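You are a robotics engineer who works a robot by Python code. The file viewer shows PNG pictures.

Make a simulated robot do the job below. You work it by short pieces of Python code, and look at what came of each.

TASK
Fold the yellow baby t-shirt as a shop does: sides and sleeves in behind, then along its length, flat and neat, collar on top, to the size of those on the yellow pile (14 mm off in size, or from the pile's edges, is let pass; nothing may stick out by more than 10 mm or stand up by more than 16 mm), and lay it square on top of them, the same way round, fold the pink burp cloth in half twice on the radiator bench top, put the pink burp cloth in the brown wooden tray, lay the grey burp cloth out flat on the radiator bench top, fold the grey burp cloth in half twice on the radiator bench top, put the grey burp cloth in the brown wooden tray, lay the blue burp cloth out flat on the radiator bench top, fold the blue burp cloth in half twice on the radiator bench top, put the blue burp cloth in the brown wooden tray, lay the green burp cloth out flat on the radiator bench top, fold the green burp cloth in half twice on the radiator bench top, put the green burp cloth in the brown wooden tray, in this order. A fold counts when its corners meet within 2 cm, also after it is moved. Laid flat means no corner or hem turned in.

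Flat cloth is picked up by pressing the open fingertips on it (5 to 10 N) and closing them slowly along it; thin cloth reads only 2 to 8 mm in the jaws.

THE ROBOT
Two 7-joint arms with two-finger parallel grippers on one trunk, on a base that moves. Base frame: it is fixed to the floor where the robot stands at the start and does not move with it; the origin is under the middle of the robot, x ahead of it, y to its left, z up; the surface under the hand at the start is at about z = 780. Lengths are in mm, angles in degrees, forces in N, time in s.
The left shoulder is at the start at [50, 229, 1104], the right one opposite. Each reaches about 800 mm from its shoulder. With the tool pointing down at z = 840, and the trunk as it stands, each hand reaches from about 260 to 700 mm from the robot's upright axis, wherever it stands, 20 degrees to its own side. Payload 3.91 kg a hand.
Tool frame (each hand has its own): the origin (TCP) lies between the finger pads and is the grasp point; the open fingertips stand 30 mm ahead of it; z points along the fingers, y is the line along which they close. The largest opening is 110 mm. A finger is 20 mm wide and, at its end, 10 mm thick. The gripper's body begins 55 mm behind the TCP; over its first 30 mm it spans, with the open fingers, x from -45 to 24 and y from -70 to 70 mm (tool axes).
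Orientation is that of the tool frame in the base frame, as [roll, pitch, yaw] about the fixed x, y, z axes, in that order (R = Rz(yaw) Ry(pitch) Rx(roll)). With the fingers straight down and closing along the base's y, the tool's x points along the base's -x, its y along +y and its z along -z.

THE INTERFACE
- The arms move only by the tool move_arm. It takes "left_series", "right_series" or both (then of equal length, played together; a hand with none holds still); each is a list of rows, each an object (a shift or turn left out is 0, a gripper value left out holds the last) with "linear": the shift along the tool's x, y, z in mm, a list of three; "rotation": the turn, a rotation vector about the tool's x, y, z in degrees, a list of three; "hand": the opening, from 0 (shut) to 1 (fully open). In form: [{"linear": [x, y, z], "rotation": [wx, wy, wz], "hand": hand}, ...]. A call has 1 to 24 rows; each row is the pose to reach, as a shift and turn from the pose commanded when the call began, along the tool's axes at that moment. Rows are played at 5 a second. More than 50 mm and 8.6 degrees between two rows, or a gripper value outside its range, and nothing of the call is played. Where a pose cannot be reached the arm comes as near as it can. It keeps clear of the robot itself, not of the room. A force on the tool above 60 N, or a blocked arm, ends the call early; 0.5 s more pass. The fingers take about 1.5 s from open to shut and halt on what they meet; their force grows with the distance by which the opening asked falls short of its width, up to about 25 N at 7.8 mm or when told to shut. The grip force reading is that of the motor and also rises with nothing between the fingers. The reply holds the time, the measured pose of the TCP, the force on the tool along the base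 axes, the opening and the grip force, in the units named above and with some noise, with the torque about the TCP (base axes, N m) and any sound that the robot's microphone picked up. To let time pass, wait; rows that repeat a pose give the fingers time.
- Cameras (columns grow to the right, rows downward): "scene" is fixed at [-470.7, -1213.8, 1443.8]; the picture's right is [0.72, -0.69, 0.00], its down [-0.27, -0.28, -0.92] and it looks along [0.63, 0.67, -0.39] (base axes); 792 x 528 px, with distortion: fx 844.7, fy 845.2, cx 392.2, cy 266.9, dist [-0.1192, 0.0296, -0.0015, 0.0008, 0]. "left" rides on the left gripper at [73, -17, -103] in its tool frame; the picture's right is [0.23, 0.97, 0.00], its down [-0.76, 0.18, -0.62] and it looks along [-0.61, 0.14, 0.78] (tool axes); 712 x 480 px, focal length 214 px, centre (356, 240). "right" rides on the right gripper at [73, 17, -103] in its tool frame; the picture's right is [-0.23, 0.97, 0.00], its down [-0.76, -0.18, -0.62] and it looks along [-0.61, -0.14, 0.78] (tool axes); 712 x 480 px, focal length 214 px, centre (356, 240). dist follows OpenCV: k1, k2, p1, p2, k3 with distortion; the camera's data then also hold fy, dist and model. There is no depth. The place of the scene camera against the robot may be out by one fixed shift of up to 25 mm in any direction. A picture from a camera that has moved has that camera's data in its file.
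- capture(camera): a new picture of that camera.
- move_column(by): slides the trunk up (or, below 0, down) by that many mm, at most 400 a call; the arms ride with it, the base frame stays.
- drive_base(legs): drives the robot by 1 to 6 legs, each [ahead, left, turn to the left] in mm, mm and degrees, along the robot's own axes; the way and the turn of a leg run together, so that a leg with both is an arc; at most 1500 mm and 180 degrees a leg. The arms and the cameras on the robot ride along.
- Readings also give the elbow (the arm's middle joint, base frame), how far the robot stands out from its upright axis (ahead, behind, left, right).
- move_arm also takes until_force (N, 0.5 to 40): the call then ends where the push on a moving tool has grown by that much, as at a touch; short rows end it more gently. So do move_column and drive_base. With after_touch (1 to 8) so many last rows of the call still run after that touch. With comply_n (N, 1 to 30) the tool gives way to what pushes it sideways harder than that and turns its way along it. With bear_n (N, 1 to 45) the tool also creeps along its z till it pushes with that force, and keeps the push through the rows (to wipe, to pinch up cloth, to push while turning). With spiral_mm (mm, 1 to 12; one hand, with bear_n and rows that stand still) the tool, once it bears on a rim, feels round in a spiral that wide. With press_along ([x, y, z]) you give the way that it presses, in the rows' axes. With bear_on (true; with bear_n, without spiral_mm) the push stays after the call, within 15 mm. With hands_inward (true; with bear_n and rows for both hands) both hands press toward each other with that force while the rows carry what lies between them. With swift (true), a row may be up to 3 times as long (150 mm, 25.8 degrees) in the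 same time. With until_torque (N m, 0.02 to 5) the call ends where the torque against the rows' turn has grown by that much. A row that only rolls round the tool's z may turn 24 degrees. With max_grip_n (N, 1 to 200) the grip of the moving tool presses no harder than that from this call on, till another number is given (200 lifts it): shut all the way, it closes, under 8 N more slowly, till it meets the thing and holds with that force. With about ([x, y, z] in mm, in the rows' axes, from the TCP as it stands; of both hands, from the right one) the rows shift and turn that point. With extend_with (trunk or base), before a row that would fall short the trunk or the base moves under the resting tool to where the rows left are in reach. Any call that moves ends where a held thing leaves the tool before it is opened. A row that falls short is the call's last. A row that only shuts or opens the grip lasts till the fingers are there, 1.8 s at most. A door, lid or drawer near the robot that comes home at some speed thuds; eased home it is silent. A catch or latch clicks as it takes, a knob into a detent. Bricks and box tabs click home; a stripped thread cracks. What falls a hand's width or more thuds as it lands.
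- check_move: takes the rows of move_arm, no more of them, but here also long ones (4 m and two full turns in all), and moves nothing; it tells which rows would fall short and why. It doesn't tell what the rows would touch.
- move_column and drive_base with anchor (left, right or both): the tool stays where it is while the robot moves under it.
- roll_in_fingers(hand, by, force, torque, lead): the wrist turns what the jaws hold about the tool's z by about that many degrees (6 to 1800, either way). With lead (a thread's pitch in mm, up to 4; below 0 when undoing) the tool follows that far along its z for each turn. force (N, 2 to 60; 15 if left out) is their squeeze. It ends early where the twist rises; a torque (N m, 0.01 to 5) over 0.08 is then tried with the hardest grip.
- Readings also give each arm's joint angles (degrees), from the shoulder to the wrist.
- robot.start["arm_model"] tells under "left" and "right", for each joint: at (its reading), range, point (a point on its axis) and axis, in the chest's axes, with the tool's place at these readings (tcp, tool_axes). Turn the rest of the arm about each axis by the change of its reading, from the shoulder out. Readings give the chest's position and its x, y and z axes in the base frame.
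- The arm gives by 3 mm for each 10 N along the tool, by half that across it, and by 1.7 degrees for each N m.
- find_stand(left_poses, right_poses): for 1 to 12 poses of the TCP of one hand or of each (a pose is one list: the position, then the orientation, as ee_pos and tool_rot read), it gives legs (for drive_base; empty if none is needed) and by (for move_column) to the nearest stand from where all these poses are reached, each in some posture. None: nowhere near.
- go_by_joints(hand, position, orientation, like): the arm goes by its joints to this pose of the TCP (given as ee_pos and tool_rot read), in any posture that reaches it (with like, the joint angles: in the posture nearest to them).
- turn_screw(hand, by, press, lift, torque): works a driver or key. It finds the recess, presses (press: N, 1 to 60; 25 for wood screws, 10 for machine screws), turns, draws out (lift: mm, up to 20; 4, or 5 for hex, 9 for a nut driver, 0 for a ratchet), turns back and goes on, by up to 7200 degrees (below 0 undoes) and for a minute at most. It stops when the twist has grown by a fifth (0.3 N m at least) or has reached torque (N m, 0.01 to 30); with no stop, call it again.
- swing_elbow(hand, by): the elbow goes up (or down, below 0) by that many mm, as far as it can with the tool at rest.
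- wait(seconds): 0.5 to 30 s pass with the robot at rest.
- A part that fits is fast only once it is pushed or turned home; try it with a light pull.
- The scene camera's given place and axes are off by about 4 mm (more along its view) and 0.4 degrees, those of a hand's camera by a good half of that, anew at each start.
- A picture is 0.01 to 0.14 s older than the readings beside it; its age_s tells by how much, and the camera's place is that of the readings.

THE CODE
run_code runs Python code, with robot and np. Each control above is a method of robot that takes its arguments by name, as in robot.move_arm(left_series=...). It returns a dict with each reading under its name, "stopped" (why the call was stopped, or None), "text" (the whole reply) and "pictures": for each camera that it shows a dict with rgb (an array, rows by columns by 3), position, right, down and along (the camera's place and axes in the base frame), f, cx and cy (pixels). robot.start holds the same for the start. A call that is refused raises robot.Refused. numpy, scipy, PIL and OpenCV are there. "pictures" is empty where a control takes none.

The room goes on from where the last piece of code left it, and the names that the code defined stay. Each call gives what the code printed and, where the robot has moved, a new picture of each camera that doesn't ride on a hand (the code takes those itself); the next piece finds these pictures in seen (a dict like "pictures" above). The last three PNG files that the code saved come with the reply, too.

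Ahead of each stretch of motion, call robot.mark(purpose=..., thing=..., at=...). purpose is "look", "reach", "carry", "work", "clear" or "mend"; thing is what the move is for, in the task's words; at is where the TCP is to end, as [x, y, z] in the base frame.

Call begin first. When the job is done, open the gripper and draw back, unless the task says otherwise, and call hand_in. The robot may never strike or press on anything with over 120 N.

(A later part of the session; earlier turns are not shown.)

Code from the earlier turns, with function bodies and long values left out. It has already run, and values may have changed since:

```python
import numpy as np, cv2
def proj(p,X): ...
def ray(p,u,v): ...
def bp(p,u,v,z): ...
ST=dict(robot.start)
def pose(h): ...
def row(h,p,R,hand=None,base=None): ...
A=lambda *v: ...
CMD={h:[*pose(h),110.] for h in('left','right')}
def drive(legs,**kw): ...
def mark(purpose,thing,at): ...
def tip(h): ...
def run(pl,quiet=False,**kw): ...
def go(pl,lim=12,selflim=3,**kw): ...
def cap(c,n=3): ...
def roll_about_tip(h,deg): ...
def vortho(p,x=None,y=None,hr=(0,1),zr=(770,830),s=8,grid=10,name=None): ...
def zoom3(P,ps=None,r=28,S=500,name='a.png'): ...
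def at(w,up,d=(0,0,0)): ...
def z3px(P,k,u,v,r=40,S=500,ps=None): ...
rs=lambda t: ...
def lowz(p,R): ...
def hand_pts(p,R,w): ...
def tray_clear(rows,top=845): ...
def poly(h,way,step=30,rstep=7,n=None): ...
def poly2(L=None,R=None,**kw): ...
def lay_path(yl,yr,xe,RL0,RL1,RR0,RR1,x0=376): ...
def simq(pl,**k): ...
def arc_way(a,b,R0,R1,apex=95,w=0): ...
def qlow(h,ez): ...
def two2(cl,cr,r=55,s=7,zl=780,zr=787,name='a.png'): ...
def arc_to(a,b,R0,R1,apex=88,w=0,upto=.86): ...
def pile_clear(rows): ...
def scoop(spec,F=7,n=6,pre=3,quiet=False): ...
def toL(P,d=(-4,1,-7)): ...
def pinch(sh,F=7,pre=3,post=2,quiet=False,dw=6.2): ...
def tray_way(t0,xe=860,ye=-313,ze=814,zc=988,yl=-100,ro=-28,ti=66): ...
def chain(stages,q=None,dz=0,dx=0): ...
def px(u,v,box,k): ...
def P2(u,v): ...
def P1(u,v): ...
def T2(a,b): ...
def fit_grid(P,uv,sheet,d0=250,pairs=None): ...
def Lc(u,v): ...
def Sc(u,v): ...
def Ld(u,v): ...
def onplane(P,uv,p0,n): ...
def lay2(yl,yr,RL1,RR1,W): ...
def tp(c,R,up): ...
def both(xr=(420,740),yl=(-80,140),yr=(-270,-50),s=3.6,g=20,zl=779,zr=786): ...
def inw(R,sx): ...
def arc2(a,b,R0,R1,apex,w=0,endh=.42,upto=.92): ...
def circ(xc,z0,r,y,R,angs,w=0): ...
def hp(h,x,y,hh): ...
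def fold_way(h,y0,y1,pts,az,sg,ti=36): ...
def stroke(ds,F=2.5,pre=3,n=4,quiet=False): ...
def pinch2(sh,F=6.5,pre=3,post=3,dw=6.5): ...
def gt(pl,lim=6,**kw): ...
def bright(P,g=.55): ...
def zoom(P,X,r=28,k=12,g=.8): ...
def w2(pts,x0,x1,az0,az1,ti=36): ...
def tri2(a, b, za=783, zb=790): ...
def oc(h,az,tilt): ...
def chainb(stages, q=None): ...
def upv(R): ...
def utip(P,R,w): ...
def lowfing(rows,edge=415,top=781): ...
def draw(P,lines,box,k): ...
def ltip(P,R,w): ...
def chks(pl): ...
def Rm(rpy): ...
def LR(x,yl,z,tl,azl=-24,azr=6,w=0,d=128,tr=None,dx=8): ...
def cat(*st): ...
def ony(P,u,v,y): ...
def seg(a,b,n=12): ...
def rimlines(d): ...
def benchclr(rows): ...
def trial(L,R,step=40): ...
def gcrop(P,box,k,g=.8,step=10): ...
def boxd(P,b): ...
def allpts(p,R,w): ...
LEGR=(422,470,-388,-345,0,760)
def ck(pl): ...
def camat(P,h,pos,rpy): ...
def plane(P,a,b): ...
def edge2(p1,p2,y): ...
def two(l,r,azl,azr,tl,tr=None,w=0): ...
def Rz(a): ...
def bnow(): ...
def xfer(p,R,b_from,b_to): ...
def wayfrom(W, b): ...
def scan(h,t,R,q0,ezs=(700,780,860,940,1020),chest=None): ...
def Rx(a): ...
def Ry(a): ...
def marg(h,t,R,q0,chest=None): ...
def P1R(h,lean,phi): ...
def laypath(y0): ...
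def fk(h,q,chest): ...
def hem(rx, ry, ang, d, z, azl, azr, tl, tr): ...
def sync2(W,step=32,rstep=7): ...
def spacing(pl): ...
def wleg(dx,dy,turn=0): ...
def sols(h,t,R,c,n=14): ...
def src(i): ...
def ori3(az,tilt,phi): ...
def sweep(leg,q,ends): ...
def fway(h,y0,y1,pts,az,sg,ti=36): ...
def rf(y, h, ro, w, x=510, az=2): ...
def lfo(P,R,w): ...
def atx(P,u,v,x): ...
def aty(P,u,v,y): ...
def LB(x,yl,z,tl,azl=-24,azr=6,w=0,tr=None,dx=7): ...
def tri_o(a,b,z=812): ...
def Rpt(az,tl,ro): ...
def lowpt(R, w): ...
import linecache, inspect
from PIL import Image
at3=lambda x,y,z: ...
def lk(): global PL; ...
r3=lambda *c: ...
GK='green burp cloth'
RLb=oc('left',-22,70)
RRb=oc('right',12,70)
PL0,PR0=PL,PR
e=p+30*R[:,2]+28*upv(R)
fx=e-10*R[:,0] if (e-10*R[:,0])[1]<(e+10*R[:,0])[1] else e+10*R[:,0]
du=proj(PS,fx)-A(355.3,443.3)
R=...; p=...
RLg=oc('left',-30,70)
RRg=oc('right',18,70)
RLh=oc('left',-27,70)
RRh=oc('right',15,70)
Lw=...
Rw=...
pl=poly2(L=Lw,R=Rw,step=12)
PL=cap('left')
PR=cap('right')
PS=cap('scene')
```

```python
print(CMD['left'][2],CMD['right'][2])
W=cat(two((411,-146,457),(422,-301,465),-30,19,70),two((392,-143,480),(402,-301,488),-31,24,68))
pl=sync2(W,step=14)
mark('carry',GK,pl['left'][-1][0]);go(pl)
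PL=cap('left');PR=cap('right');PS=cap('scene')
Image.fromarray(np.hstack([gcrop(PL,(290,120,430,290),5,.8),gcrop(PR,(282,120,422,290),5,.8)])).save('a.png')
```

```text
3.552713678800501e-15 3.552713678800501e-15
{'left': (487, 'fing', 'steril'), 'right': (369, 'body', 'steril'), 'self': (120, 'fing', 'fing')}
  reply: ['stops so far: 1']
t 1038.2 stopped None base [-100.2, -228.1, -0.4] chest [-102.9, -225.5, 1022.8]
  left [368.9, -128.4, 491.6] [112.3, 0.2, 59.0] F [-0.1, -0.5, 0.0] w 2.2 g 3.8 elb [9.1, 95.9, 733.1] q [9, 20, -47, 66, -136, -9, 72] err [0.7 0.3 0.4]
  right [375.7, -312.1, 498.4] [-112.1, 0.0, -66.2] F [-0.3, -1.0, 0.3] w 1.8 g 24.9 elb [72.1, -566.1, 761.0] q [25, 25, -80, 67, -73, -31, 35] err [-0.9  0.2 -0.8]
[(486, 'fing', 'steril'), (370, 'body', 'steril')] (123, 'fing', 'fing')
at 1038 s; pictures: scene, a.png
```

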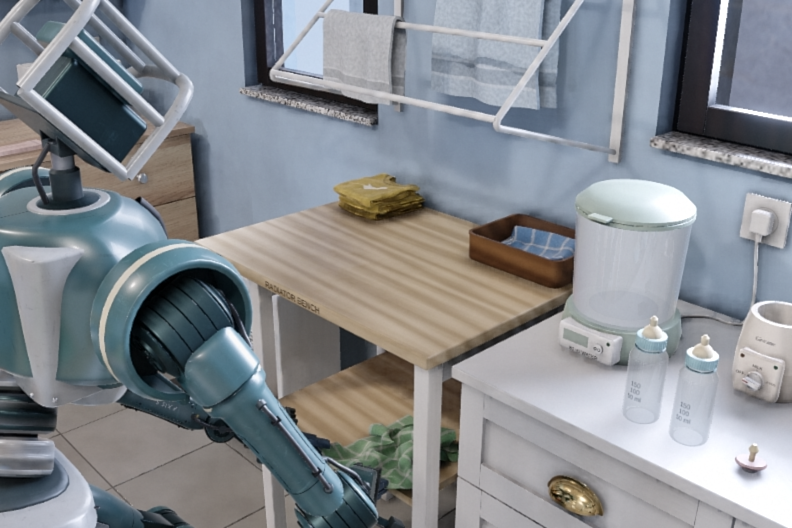

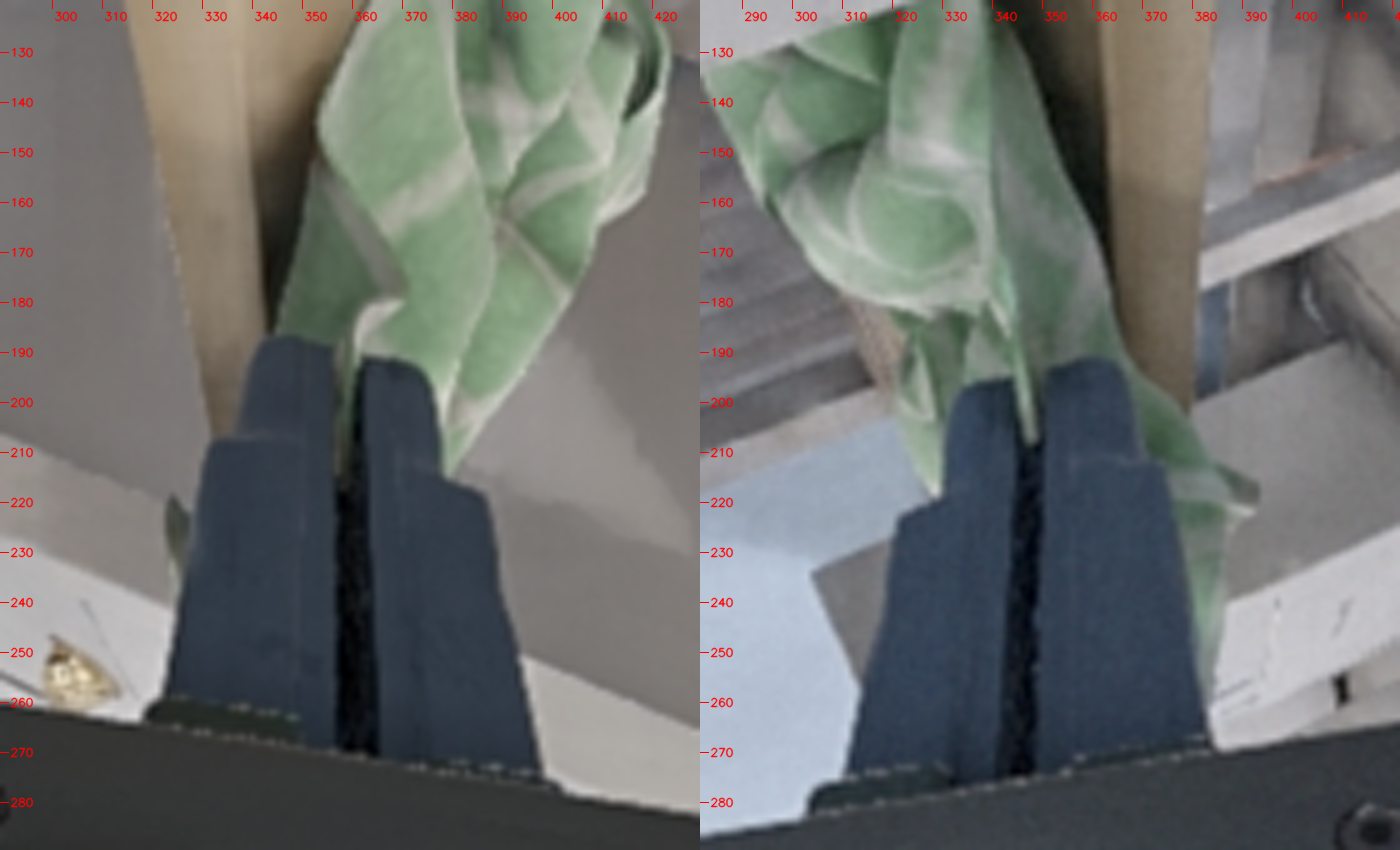

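```python
print(ST['text']); print([row('left',*r,base=CMD['left'][:2])['hand'] for r in pl['left']])
```

```text
time: 1038.2
left_ee_pos: [368.9, -128.4, 491.6]
left_tool_rot: [112.3, 0.2, 59.0]
left_ft_force: [-0.1, -0.5, 0.0]
left_wrist_torque: [0.01, -0.03, 0.04]
left_width: 2.2
left_grasp_force: 3.8
left_joint angles: [9.2, 20.1, -47.1, 65.6, -135.9, -8.9, 71.5]
left_elbow: [9.1, 95.9, 733.1]
right_ee_pos: [375.7, -312.1, 498.4]
right_tool_rot: [-112.1, 0.0, -66.2]
right_ft_force: [-0.3, -1.0, 0.3]
right_wrist_torque: [0.06, 0.02, 0.09]
right_width: 1.8
right_grasp_force: 24.9
right_joint angles: [24.9, 24.6, -79.6, 66.9, -72.6, -30.6, 35.2]
right_elbow: [72.1, -566.1, 761.0]
left joints allow a turn about the tool's z of: [260.0, -120.0]
right joints allow a turn about the tool's z of: [140.0, -230.0]
trunk travel left (down, up): [-243.0, 260.0]
robot x, y, heading: [-100.2, -228.1, -0.4]
stands out: [510.0, 300.0, 400.0, 410.0]
chest position: [-102.9, -225.5, 1022.8]
chest axes: [[1.0, -0.0019, -0.0001], [0.0019, 1.0, -0.0001], [0.0001, 0.0001, 1.0]]
stops so far: 1
[0.0, 0.0, 0.0]
at 1038 s; pictures: none, as the robot has not moved
```

```python
W=cat(two((378,-141,515),(386,-302,523),-33,29,66),two((365,-138,560),(372,-303,568),-35,33,63))
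pl=sync2(W,step=30)
mark('carry',GK,pl['left'][-1][0]);go(pl,max_grip_n=24)
PL=cap('left');PR=cap('right');PS=cap('scene')
Image.fromarray(np.hstack([gcrop(PL,(270,100,450,290),4,.8),gcrop(PR,(262,100,442,290),4,.8)])).save('a.png')
```

```text
{'left': (470, 'fing', 'steril'), 'right': (340, 'cam', 'steril'), 'self': (126, 'fing', 'fing')}
  reply: ['stops so far: 1']
t 1039.5 stopped None base [-100.3, -228.1, -0.4] chest [-102.9, -225.4, 1023.5]
  left [344.1, -121.9, 573.8] [117.1, 0.3, 55.2] F [-0.1, -0.3, -0.2] w 2.2 g 3.9 elb [-55.0, 108.1, 730.8] q [-4, 22, -28, 94, -144, 18, 69] err [1.  0.8 0.2]
  right [349.2, -317.8, 580.4] [-116.9, 0.1, -57.2] F [-0.4, -0.9, 0.1] w 1.8 g 25.6 elb [85.9, -640.1, 816.9] q [34, 40, -87, 94, -42, -29, 8] err [-0.4 -0.2 -1.2]
[(468, 'fing', 'steril'), (342, 'cam', 'steril')] (132, 'fing', 'fing')
at 1040 s; pictures: scene, a.png
```

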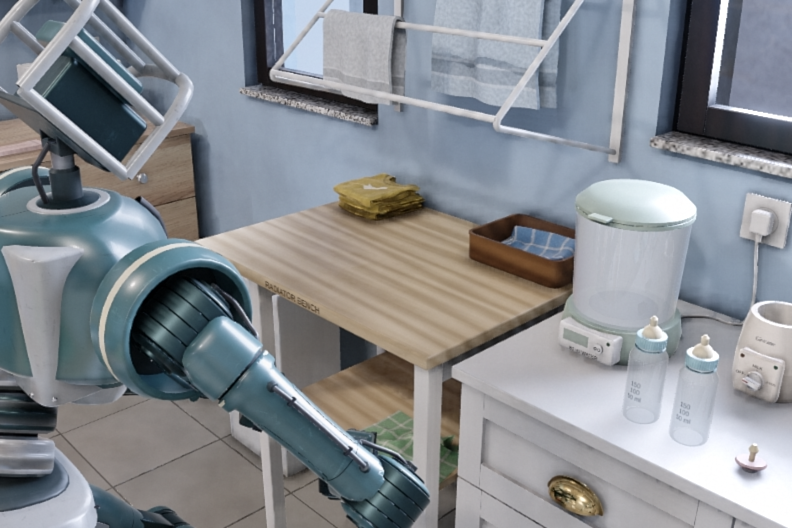

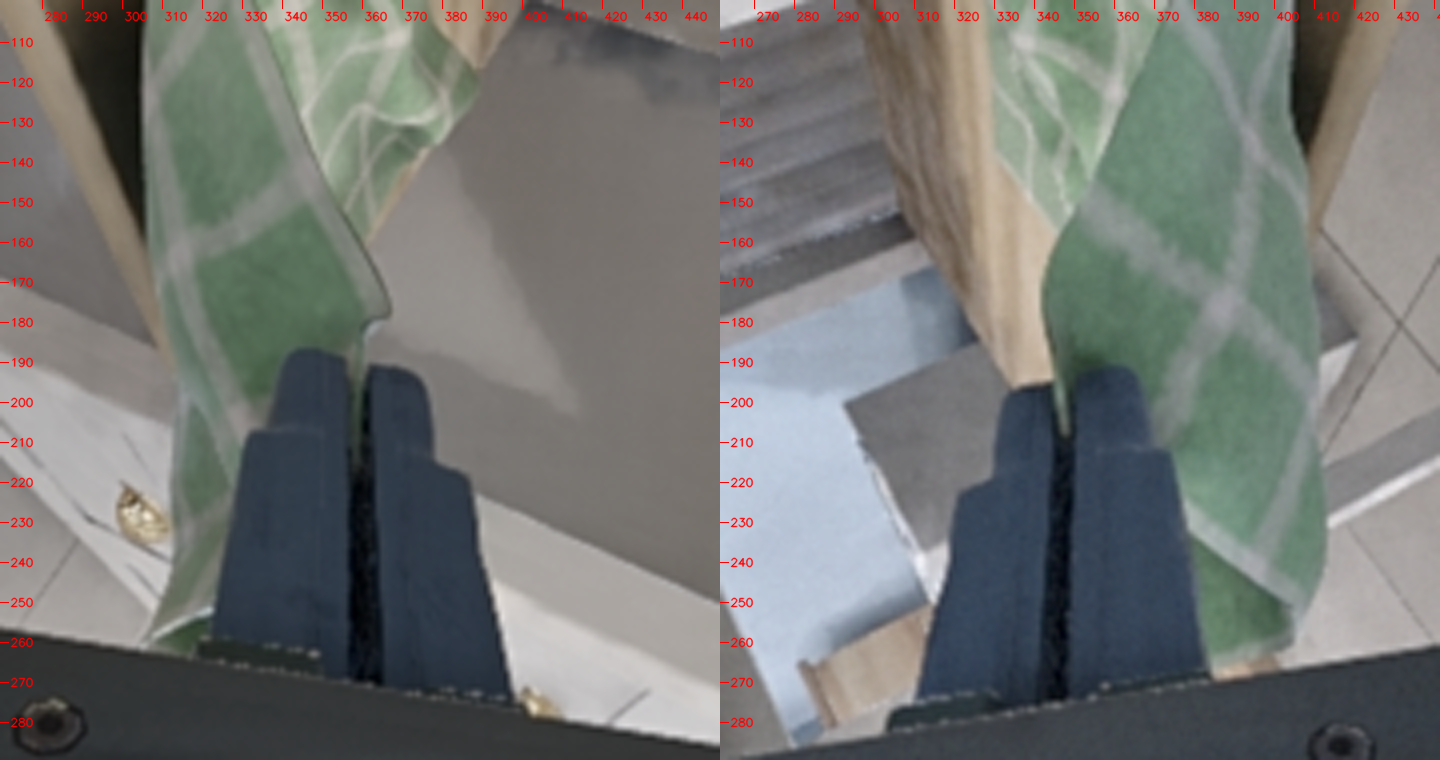

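```python
W=cat(two((355,-126,660),(360,-306,668),-36,38,58),two((352,-108,830),(357,-311,838),-38,42,58))
pl=sync2(W,step=38);w,q=simq(pl);print(w,q,[benchclr(pl[h]) for h in pl],ck(pl))
mark('carry',GK,pl['left'][-1][0]);go(pl,max_grip_n=200)
PL=cap('left');PR=cap('right');PS=cap('scene')
Image.fromarray(np.hstack([bright(PL,.7)['rgb'],bright(PR,.7)['rgb']])).save('a.png')
Image.fromarray(gcrop(PS,(230,240,490,520),3.6,.8)).save('b.png')
```

```text
{'left': (316, 'body', 'bar', 7), 'lefterr': 0, 'right': (288, 'cam', 'steril', 7), 'righterr': 0, 'self': (137, 'fing', 'fing', 0)} {'left': array([  10.32036366,   28.28058188,  -12.53283555,  135.63638126,
       -139.96891622,   74.17011823,   91.51032728]), 'right': array([  89.51983184,   59.26577212, -105.20660152,  132.58268433,
         29.24175708,  -36.03293279,  -27.8558164 ])} [(49.2, 'top', 5), (44.0, 'top', 4)] every row is in reach
{'left': (316, 'body', 'bar'), 'right': (288, 'cam', 'steril'), 'self': (137, 'fing', 'fing')}
  reply: ['stops so far: 1']
t 1041.9 stopped None base [-100.3, -228.1, -0.4] chest [-102.8, -225.6, 1022.3]
  left [334.0, -91.7, 846.5] [122.4, 0.3, 52.3] F [0.0, -0.3, -0.2] w 2.2 g 3.8 elb [21.0, 139.0, 752.9] q [11, 27, -12, 135, -140, 76, 91] err [2.  0.6 0.6]
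  right [337.7, -328.2, 852.9] [-121.9, 0.1, -47.9] F [-0.4, -1.0, -0.3] w 1.8 g 24.9 elb [117.9, -714.2, 1013.9] q [89, 60, -104, 133, 30, -36, -28] err [-0.4 -0.2 -1. ]
[(313, 'body', 'bar'), (289, 'cam', 'steril')] (171, 'fing', 'fing')
at 1043 s; pictures: scene, a.png, b.png
```

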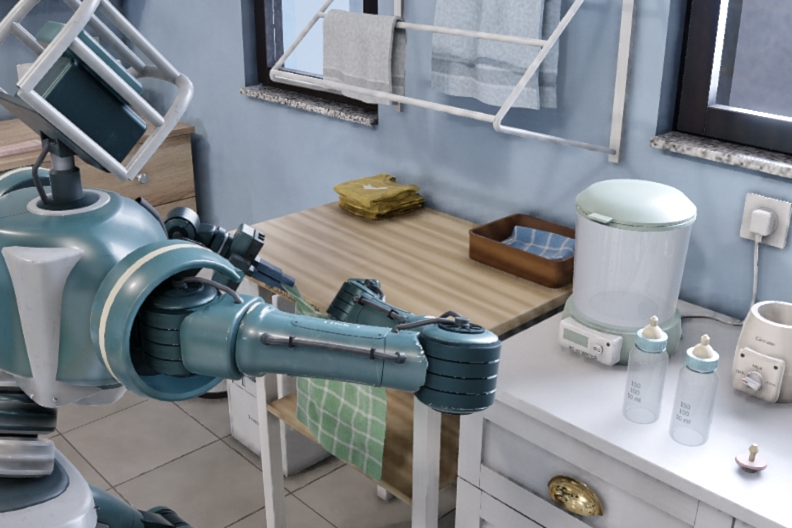

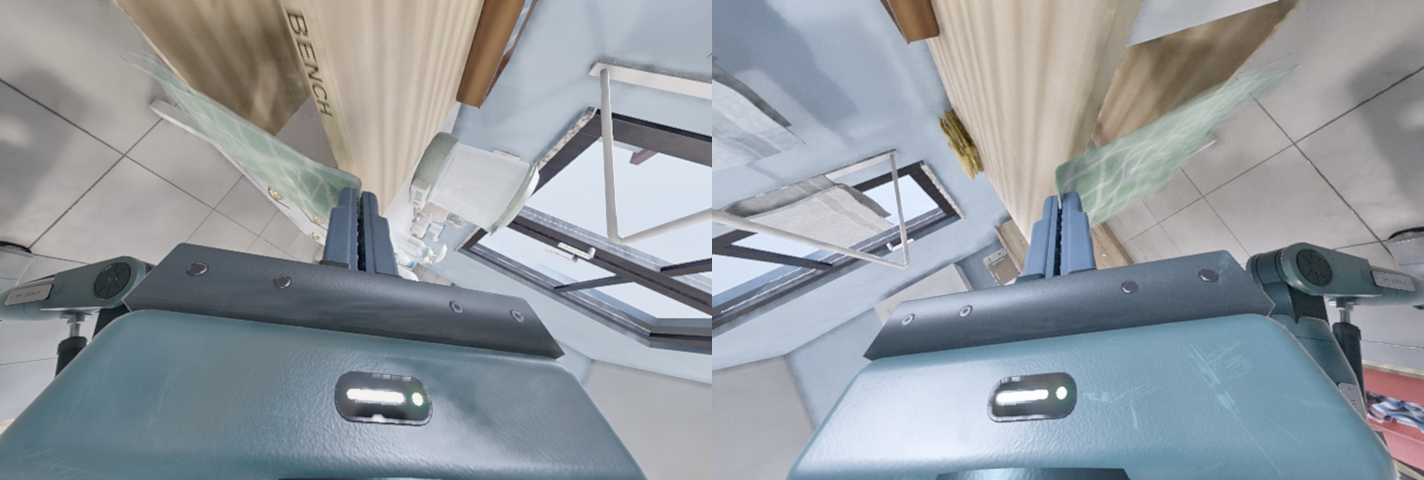

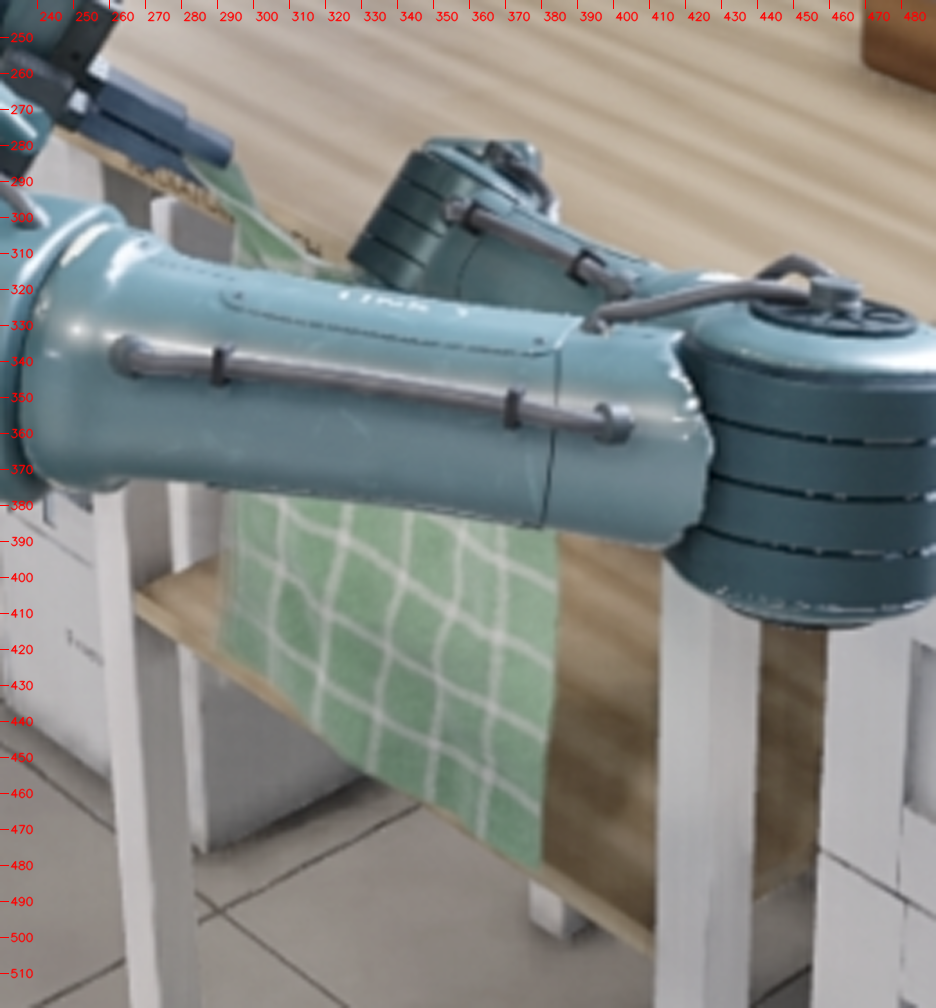

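```python
PS=cap('scene',2)
Image.fromarray(gcrop(PS,(230,240,490,520),3.6,.8)).save('b.png')
def onx(P,u,v,x):
    o,d=ray(P,u,v);return (o+d*(x-o[0])/d[0]).round()
for x in(350,360,370): print(x,onx(PS,291,419,x),onx(PS,380,481,x))
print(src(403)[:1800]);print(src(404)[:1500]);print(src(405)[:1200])
```

```text
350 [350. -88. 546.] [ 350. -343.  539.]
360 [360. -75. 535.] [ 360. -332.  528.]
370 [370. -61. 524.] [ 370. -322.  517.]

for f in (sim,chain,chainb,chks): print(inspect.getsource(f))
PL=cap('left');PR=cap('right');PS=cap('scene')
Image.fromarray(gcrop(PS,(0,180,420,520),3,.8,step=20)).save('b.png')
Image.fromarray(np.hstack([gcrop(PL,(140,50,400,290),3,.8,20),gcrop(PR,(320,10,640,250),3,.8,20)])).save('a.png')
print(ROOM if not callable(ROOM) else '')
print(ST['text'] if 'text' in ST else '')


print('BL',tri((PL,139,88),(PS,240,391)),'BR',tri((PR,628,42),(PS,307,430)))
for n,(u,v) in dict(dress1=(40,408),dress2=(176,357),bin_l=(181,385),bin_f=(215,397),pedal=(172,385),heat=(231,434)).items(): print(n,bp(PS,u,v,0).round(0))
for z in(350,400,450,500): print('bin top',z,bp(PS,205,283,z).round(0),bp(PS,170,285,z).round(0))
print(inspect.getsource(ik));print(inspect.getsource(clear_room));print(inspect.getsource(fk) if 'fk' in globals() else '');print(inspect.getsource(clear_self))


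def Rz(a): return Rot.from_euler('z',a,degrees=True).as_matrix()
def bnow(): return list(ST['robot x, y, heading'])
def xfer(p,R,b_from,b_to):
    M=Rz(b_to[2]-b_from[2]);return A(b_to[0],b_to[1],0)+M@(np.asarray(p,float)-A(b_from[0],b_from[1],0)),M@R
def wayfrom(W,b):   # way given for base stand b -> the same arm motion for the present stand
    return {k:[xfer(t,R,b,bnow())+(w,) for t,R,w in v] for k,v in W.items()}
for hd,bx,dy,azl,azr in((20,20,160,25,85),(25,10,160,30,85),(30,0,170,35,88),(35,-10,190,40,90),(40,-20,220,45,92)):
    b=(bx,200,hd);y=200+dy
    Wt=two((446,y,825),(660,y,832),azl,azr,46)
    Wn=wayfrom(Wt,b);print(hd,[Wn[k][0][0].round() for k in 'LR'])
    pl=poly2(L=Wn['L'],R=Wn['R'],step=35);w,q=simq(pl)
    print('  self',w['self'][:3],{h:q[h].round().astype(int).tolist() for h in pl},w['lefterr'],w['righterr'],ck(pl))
at 1045 s; pictures: b.png
```

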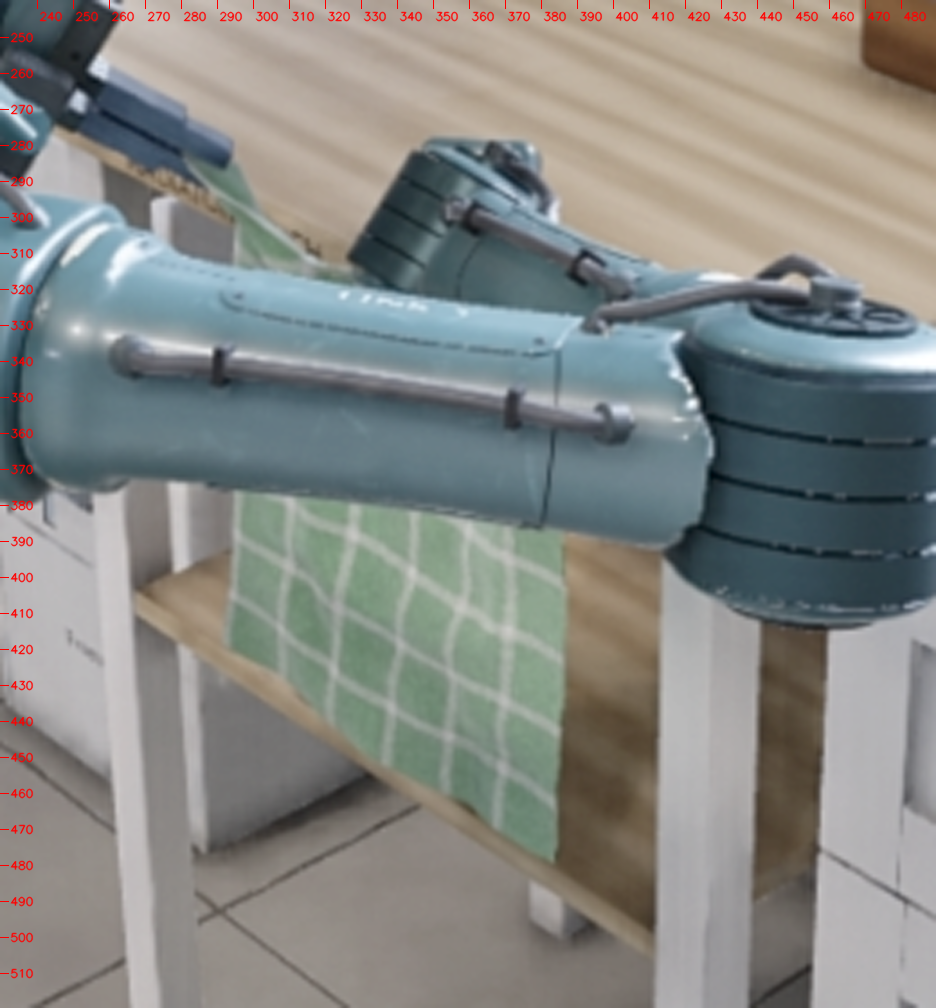

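```python
b0=bnow();leg=wleg(-34-b0[0],59-b0[1],39.4-b0[2]);print(leg)
def tipsweep(legs):
    b=np.array(bnow(),float);out=[]
    for leg in legs:
        for i in range(8):
            th=b[2]+leg[2]/16;b[:2]+=(Rz(th)@A(leg[0],leg[1],0))[:2]/8;b[2]+=leg[2]/8
            out.append((b.round().tolist(),xfer(tip('right'),np.eye(3),bnow(),b)[0][:2].round().tolist()))
    return out
for o in tipsweep([leg]): print(o)
q={h:np.array(ST[h+'_joint angles']) for h in CMD}
for o in sweep(leg,q,{h:tuple(CMD[h]) for h in CMD})[::3]: print(o)
l1=[-8,190,0];
b1=A(b0[0],b0[1],0)+Rz(b0[2])@A(l1[0],l1[1],0);v=Rz(-b0[2]-39.8/2)@(A(-34,59,0)-b1);k=np.radians(19.9)/np.sin(np.radians(19.9));l2=[v[0]*k,v[1]*k,39.8];print(l2)
for o in tipsweep([l1,l2])[7:]: print(o)
```

```text
[161.56178559046322, 253.5683735880433, 39.8]
([-81.0, -196.0, 5.0], [381.0, -239.0])
([-65.0, -162.0, 10.0], [400.0, -164.0])
([-52.0, -127.0, 15.0], [411.0, -89.0])
([-42.0, -90.0, 20.0], [416.0, -13.0])
([-35.0, -53.0, 24.0], [415.0, 64.0])
([-31.0, -16.0, 29.0], [406.0, 140.0])
([-31.0, 22.0, 34.0], [392.0, 215.0])
([-34.0, 59.0, 39.0], [370.0, 288.0])
((276, 'cam', 'steril'), np.float64(403.2), 60.5, [np.float64(453.4), np.float64(569.5)], [-90.0, -212.0, 2.0])
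((265, 'body', 'bar'), np.float64(373.3), 47.2, [np.float64(413.3), np.float64(471.0)], [-65.0, -162.0, 10.0])
((247, 'elbow', 'steril'), np.float64(367.1), 46.5, [np.float64(413.5), np.float64(393.2)], [-47.0, -109.0, 17.0])
((172, 'elbow', 'rstrut'), np.float64(395.9), 44.6, [np.float64(438.9), np.float64(352.6)], [-35.0, -53.0, 24.0])
((134, 'elbow', 'bar'), np.float64(433.5), 44.7, [np.float64(481.2), np.float64(360.1)], [-31.0, 3.0, 32.0])
((109, 'elbow', 'bar'), np.float64(497.6), 52.6, [np.float64(545.5), np.float64(388.5)], [-34.0, 59.0, 39.0])
[np.float64(103.24658535286474), np.float64(68.49196338657416), 39.8]
([-107.0, -38.0, -0.0], [350.0, -121.0])
([-94.0, -29.0, 5.0], [368.0, -72.0])
([-83.0, -19.0, 10.0], [382.0, -22.0])
([-72.0, -8.0, 15.0], [391.0, 30.0])
([-62.0, 4.0, 20.0], [396.0, 82.0])
([-53.0, 17.0, 24.0], [397.0, 134.0])
([-46.0, 30.0, 29.0], [392.0, 186.0])
([-39.0, 44.0, 34.0], [384.0, 238.0])
([-34.0, 59.0, 39.0], [370.0, 288.0])
at 1045 s; pictures: none, as the robot has not moved
```

```python
mark('carry',GK,A(238,446,845))
r=drive([[float(v) for v in l1],[float(v) for v in l2]]);print(r['text'][-300:])
print([tip(h).round() for h in CMD])
W=cat(hem(385,368,-40,203,830,4,81,53,54),hem(470,392,-25,206,827,11,81,48,50),hem(565,392,-11,210,823,18,82,44,47),hem(657,388,0,215,820,25,82,42,44))
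pl=sync2(W);w,q=simq(pl)
print(len(pl['left']),w,{h:q[h].round().astype(int).tolist() for h in pl},ck(pl),[benchclr(pl[h]) for h in pl],spacing(pl))
PL=cap('left',2);PR=cap('right',2)
Image.fromarray(np.hstack([bright(PL,.7)['rgb'],bright(PR,.7)['rgb']])).save('a.png')
```

```text
t 1047.5 stopped stopped in leg 1: the robot was blocked (the scanner: something stands in the base's way); the commanded pose is now the measured one base [-104.2, -221.8, -0.0] chest [-103.1, -221.4, 1022.2]
  left [334.0, -88.0, 845.8] [122.3, 0.3, 52.3] F [-0.1, -0.2, -0.2] w 2.2 g 4.3 elb [20.1, 142.9, 752.9] q [11, 27, -12, 135, -140, 76, 91] err [0. 0. 0.]
  right [338.1, -324.4, 852.6] [-121.9, 0.1, -48.0] F [-0.5, -0.8, -0.1] w 1.8 g 25.0 elb [118.0, -709.9, 1013.0] q [88, 60, -104, 133, 29, -36, -28] err [0. 0. 0.]
ands out: [470.0, 300.0, 430.0, 550.0]
chest position: [-103.1, -221.4, 1022.2]
chest axes: [[1.0, -0.0019, 0.0], [0.0019, 1.0, 0.0], [0.0, 0.0, 1.0]]
stops so far: 2
stopped in leg 1: the robot was blocked (the scanner: something stands in the base's way); the commanded pose is now the measured one
[array([ 354., -104.,  830.]), array([ 357., -307.,  837.])]
40 {'left': (241, 'body', 'lstrut', 39), 'lefterr': 0, 'right': (198, 'wrist', 'bar', 39), 'righterr': np.float64(358.3), 'self': (176, 'fing', 'fing', 0)} {'left': [24, 58, 2, 83, -137, 72, 107], 'right': [83, -23, -90, 35, 103, -27, -120]} right hand would fall short: row 9, 10, 11, 12, 13, 14, 15, 16, 17, 18, 19, 20, 21, 22, 23, 24 (row 9: joint 2 at its end (1 is at the shoulder); short by 11.0 mm and 1.0 degrees; no clear posture reaches the last pose from here; it does with the base 318.0 mm ahead and 318.0 to the left and the trunk moved by -150.0; wit [(49.2, 'top', 39), (49.9, 'top', 29)] [209, 215, 221, 226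, 230, 235, 238, 241, 244, 246, 247, 248, 248, 248, 247, 245, 244, 241, 239, 236, 232, 229, 225, 221, 217, 212, 208, 204, 201, 200, 202, 206, 208, 209, 209, 210, 211, 213, 214, 215]
at 1048 s; pictures: scene, a.png
```

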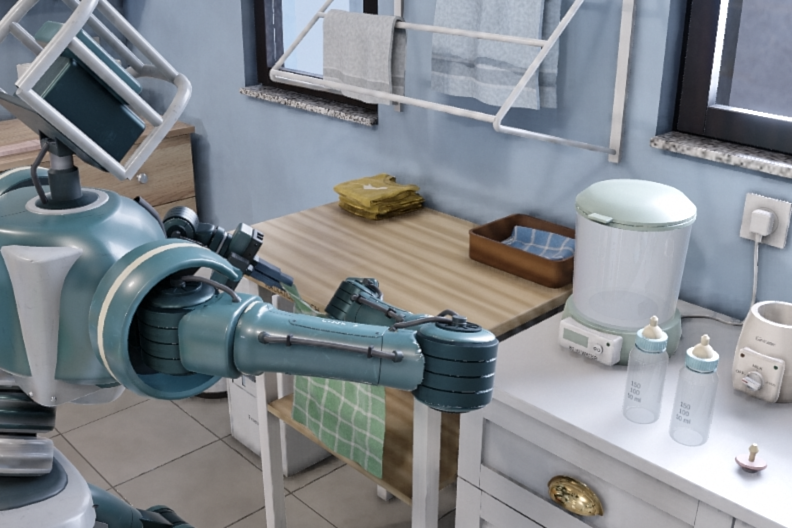

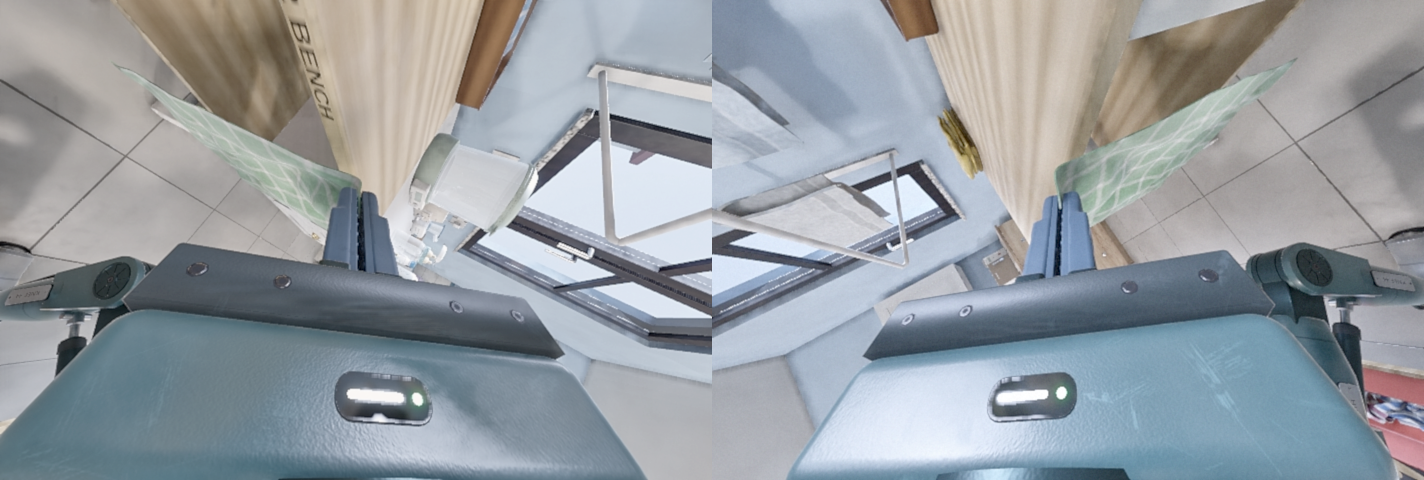

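```python
import re
ks=sorted([k for k in linecache.cache.keys() if k.startswith('code')], key=lambda k: (len(k),k))
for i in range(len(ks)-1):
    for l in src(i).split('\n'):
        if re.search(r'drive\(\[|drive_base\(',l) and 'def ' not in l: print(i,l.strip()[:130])
PS=cap('scene',3)
Image.fromarray(cv2.resize(bright(PS,.8)['rgb'],None,fx=2,fy=2)).save('s.png')
Image.fromarray(np.hstack([gcrop(PL,(0,180,200,480),3.6,.7,20),gcrop(PR,(512,180,712,480),3.6,.7,20)])).save('a.png')
for uv in[(660,385),(700,365),(700,440),(680,460)]: print(uv,[bp(PR,*uv,z).round() for z in(0,300,600)])
for uv in[(10,245),(30,260)]: print('L',uv,bp(PL,*uv,0).round())
```

```text
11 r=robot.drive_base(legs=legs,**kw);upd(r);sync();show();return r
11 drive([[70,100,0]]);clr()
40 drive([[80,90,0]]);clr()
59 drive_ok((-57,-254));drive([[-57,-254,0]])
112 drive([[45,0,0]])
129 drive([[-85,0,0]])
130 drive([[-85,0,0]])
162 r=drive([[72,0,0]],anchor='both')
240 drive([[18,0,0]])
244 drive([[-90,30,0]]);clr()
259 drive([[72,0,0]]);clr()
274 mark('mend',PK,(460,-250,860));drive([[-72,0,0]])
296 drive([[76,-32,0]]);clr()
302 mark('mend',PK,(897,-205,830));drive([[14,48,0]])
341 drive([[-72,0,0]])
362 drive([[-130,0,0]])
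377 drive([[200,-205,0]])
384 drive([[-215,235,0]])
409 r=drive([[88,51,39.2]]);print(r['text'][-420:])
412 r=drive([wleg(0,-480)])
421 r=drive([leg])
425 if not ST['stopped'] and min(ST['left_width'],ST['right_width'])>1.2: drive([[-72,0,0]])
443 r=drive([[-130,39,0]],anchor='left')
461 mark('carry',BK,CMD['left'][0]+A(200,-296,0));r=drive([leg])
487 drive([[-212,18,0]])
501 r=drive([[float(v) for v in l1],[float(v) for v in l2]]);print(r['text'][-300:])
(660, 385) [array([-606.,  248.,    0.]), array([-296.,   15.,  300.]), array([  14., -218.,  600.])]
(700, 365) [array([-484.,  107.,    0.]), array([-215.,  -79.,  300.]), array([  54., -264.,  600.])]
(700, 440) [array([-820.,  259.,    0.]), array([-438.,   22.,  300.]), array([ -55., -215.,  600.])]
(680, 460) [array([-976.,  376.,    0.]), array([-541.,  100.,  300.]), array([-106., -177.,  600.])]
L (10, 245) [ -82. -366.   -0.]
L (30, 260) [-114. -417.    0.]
at 1048 s; pictures: s.png, a.png
```

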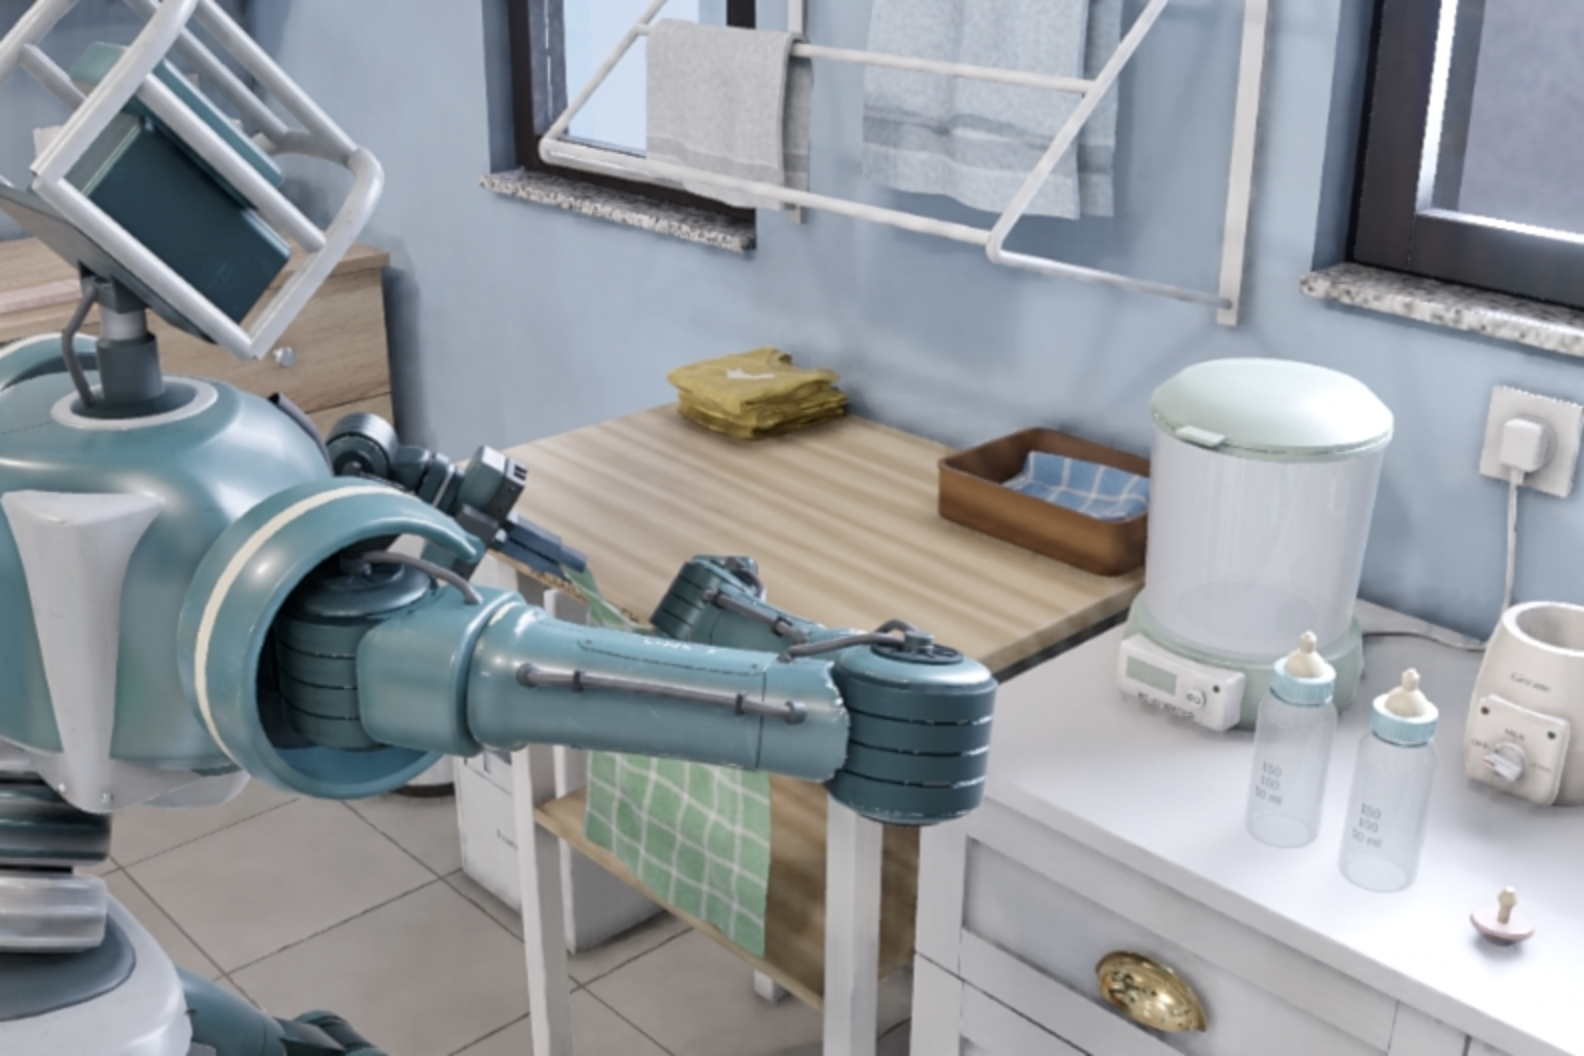

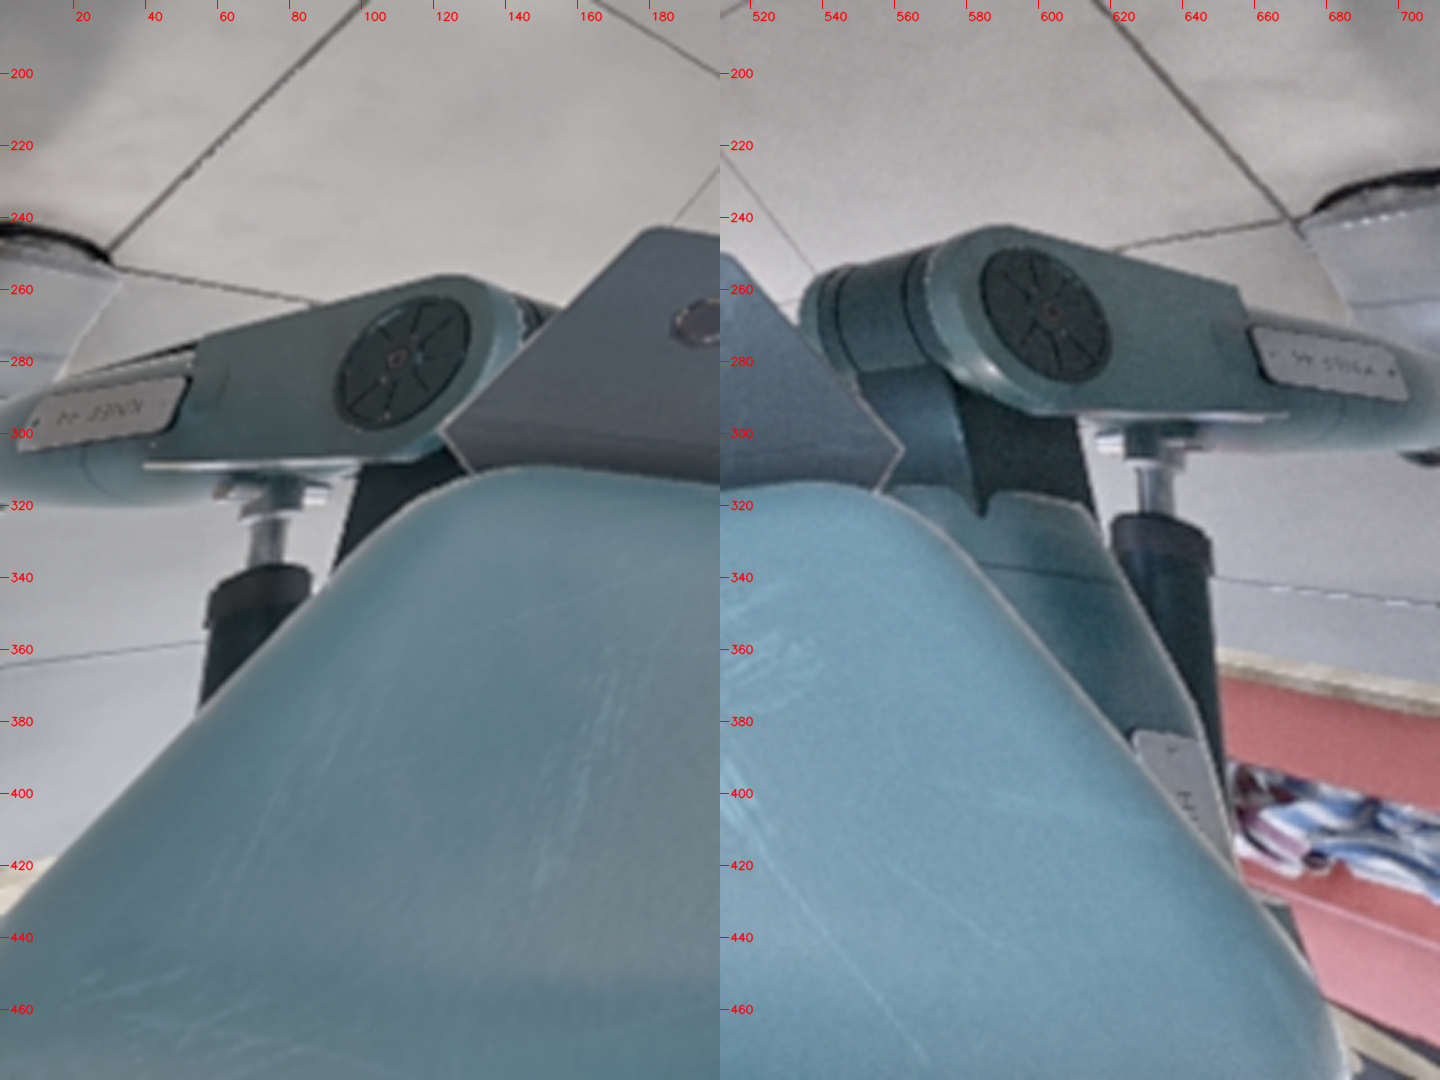

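```python
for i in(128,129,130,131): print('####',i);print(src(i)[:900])
for uv in[(650,361),(712,372)]: print(uv,bp(PR,*uv,0).round())
print(bp(PL,5,418,0).round())
print(ST['text'][-500:])
```

```text
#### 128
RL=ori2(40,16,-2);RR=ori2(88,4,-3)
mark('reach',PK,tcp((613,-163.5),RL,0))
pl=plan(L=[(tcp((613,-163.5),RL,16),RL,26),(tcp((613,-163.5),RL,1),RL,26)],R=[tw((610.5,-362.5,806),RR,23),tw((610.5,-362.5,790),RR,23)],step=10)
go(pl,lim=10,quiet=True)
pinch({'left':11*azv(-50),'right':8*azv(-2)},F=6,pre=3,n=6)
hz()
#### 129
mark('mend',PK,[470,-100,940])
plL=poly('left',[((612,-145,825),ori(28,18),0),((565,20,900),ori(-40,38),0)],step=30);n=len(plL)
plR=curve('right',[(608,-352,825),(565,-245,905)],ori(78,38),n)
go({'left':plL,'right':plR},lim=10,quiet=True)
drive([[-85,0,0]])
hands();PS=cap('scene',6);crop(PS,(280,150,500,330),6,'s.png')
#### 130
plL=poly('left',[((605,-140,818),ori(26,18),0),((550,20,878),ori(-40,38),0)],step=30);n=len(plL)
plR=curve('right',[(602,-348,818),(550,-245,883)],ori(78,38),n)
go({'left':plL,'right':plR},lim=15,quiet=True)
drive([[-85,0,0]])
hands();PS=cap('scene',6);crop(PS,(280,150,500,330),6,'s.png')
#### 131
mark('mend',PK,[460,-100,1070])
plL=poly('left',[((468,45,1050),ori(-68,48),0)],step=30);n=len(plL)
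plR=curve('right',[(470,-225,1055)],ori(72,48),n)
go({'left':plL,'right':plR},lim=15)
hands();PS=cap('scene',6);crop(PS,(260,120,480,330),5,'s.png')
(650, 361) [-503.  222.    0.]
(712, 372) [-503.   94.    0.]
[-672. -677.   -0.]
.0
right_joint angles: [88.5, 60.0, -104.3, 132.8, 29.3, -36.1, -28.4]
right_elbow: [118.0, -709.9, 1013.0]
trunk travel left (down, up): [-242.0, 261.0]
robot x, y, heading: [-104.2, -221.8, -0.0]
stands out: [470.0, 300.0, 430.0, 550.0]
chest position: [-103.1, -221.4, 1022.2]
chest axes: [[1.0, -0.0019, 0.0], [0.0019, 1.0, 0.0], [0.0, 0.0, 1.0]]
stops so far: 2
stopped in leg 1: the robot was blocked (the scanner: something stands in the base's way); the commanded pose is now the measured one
at 1048 s; pictures: none, as the robot has not moved
```

```python
mark('carry',GK,A(238,446,845))
r=drive([[2,213,0],[88,51,39.3]]);print(r['text'][-300:])
print([tip(h).round() for h in CMD])
if not r['stopped']:
    W=cat(hem(385,368,-40,203,830,4,81,53,54),hem(470,392,-25,206,827,11,81,48,50),hem(565,392,-11,210,823,18,82,44,47),hem(657,388,0,215,820,25,82,42,44))
    pl=sync2(W);w,q=simq(pl)
    print(len(pl['left']),w,{h:q[h].round().astype(int).tolist() for h in pl},ck(pl),[benchclr(pl[h]) for h in pl],spacing(pl))
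PL=cap('left',2);PR=cap('right',2)
Image.fromarray(np.hstack([bright(PL,.7)['rgb'],bright(PR,.7)['rgb']])).save('a.png')
```

```text
t 1050.1 stopped stopped in leg 1: the robot was blocked (the scanner: something stands in the base's way); the commanded pose is now the measured one base [-104.2, -222.2, -0.0] chest [-103.1, -221.8, 1022.2]
  left [334.0, -88.4, 845.8] [122.3, 0.3, 52.3] F [-0.2, -0.3, -0.3] w 2.2 g 3.8 elb [20.1, 142.9, 752.9] q [11, 27, -12, 135, -140, 76, 91] err [0. 0. 0.]
  right [338.1, -324.8, 852.6] [-121.9, 0.1, -48.0] F [-0.4, -1.0, -0.2] w 1.8 g 25.0 elb [118.0, -709.9, 1013.0] q [88, 60, -104, 133, 29, -36, -28] err [0. 0. 0.]
ands out: [470.0, 300.0, 430.0, 550.0]
chest position: [-103.1, -221.8, 1022.2]
chest axes: [[1.0, -0.0021, 0.0], [0.0021, 1.0, 0.0], [0.0, 0.0, 1.0]]
stops so far: 3
stopped in leg 1: the robot was blocked (the scanner: something stands in the base's way); the commanded pose is now the measured one
[array([ 354., -104.,  830.]), array([ 357., -308.,  837.])]
at 1050 s; pictures: scene, a.png
```

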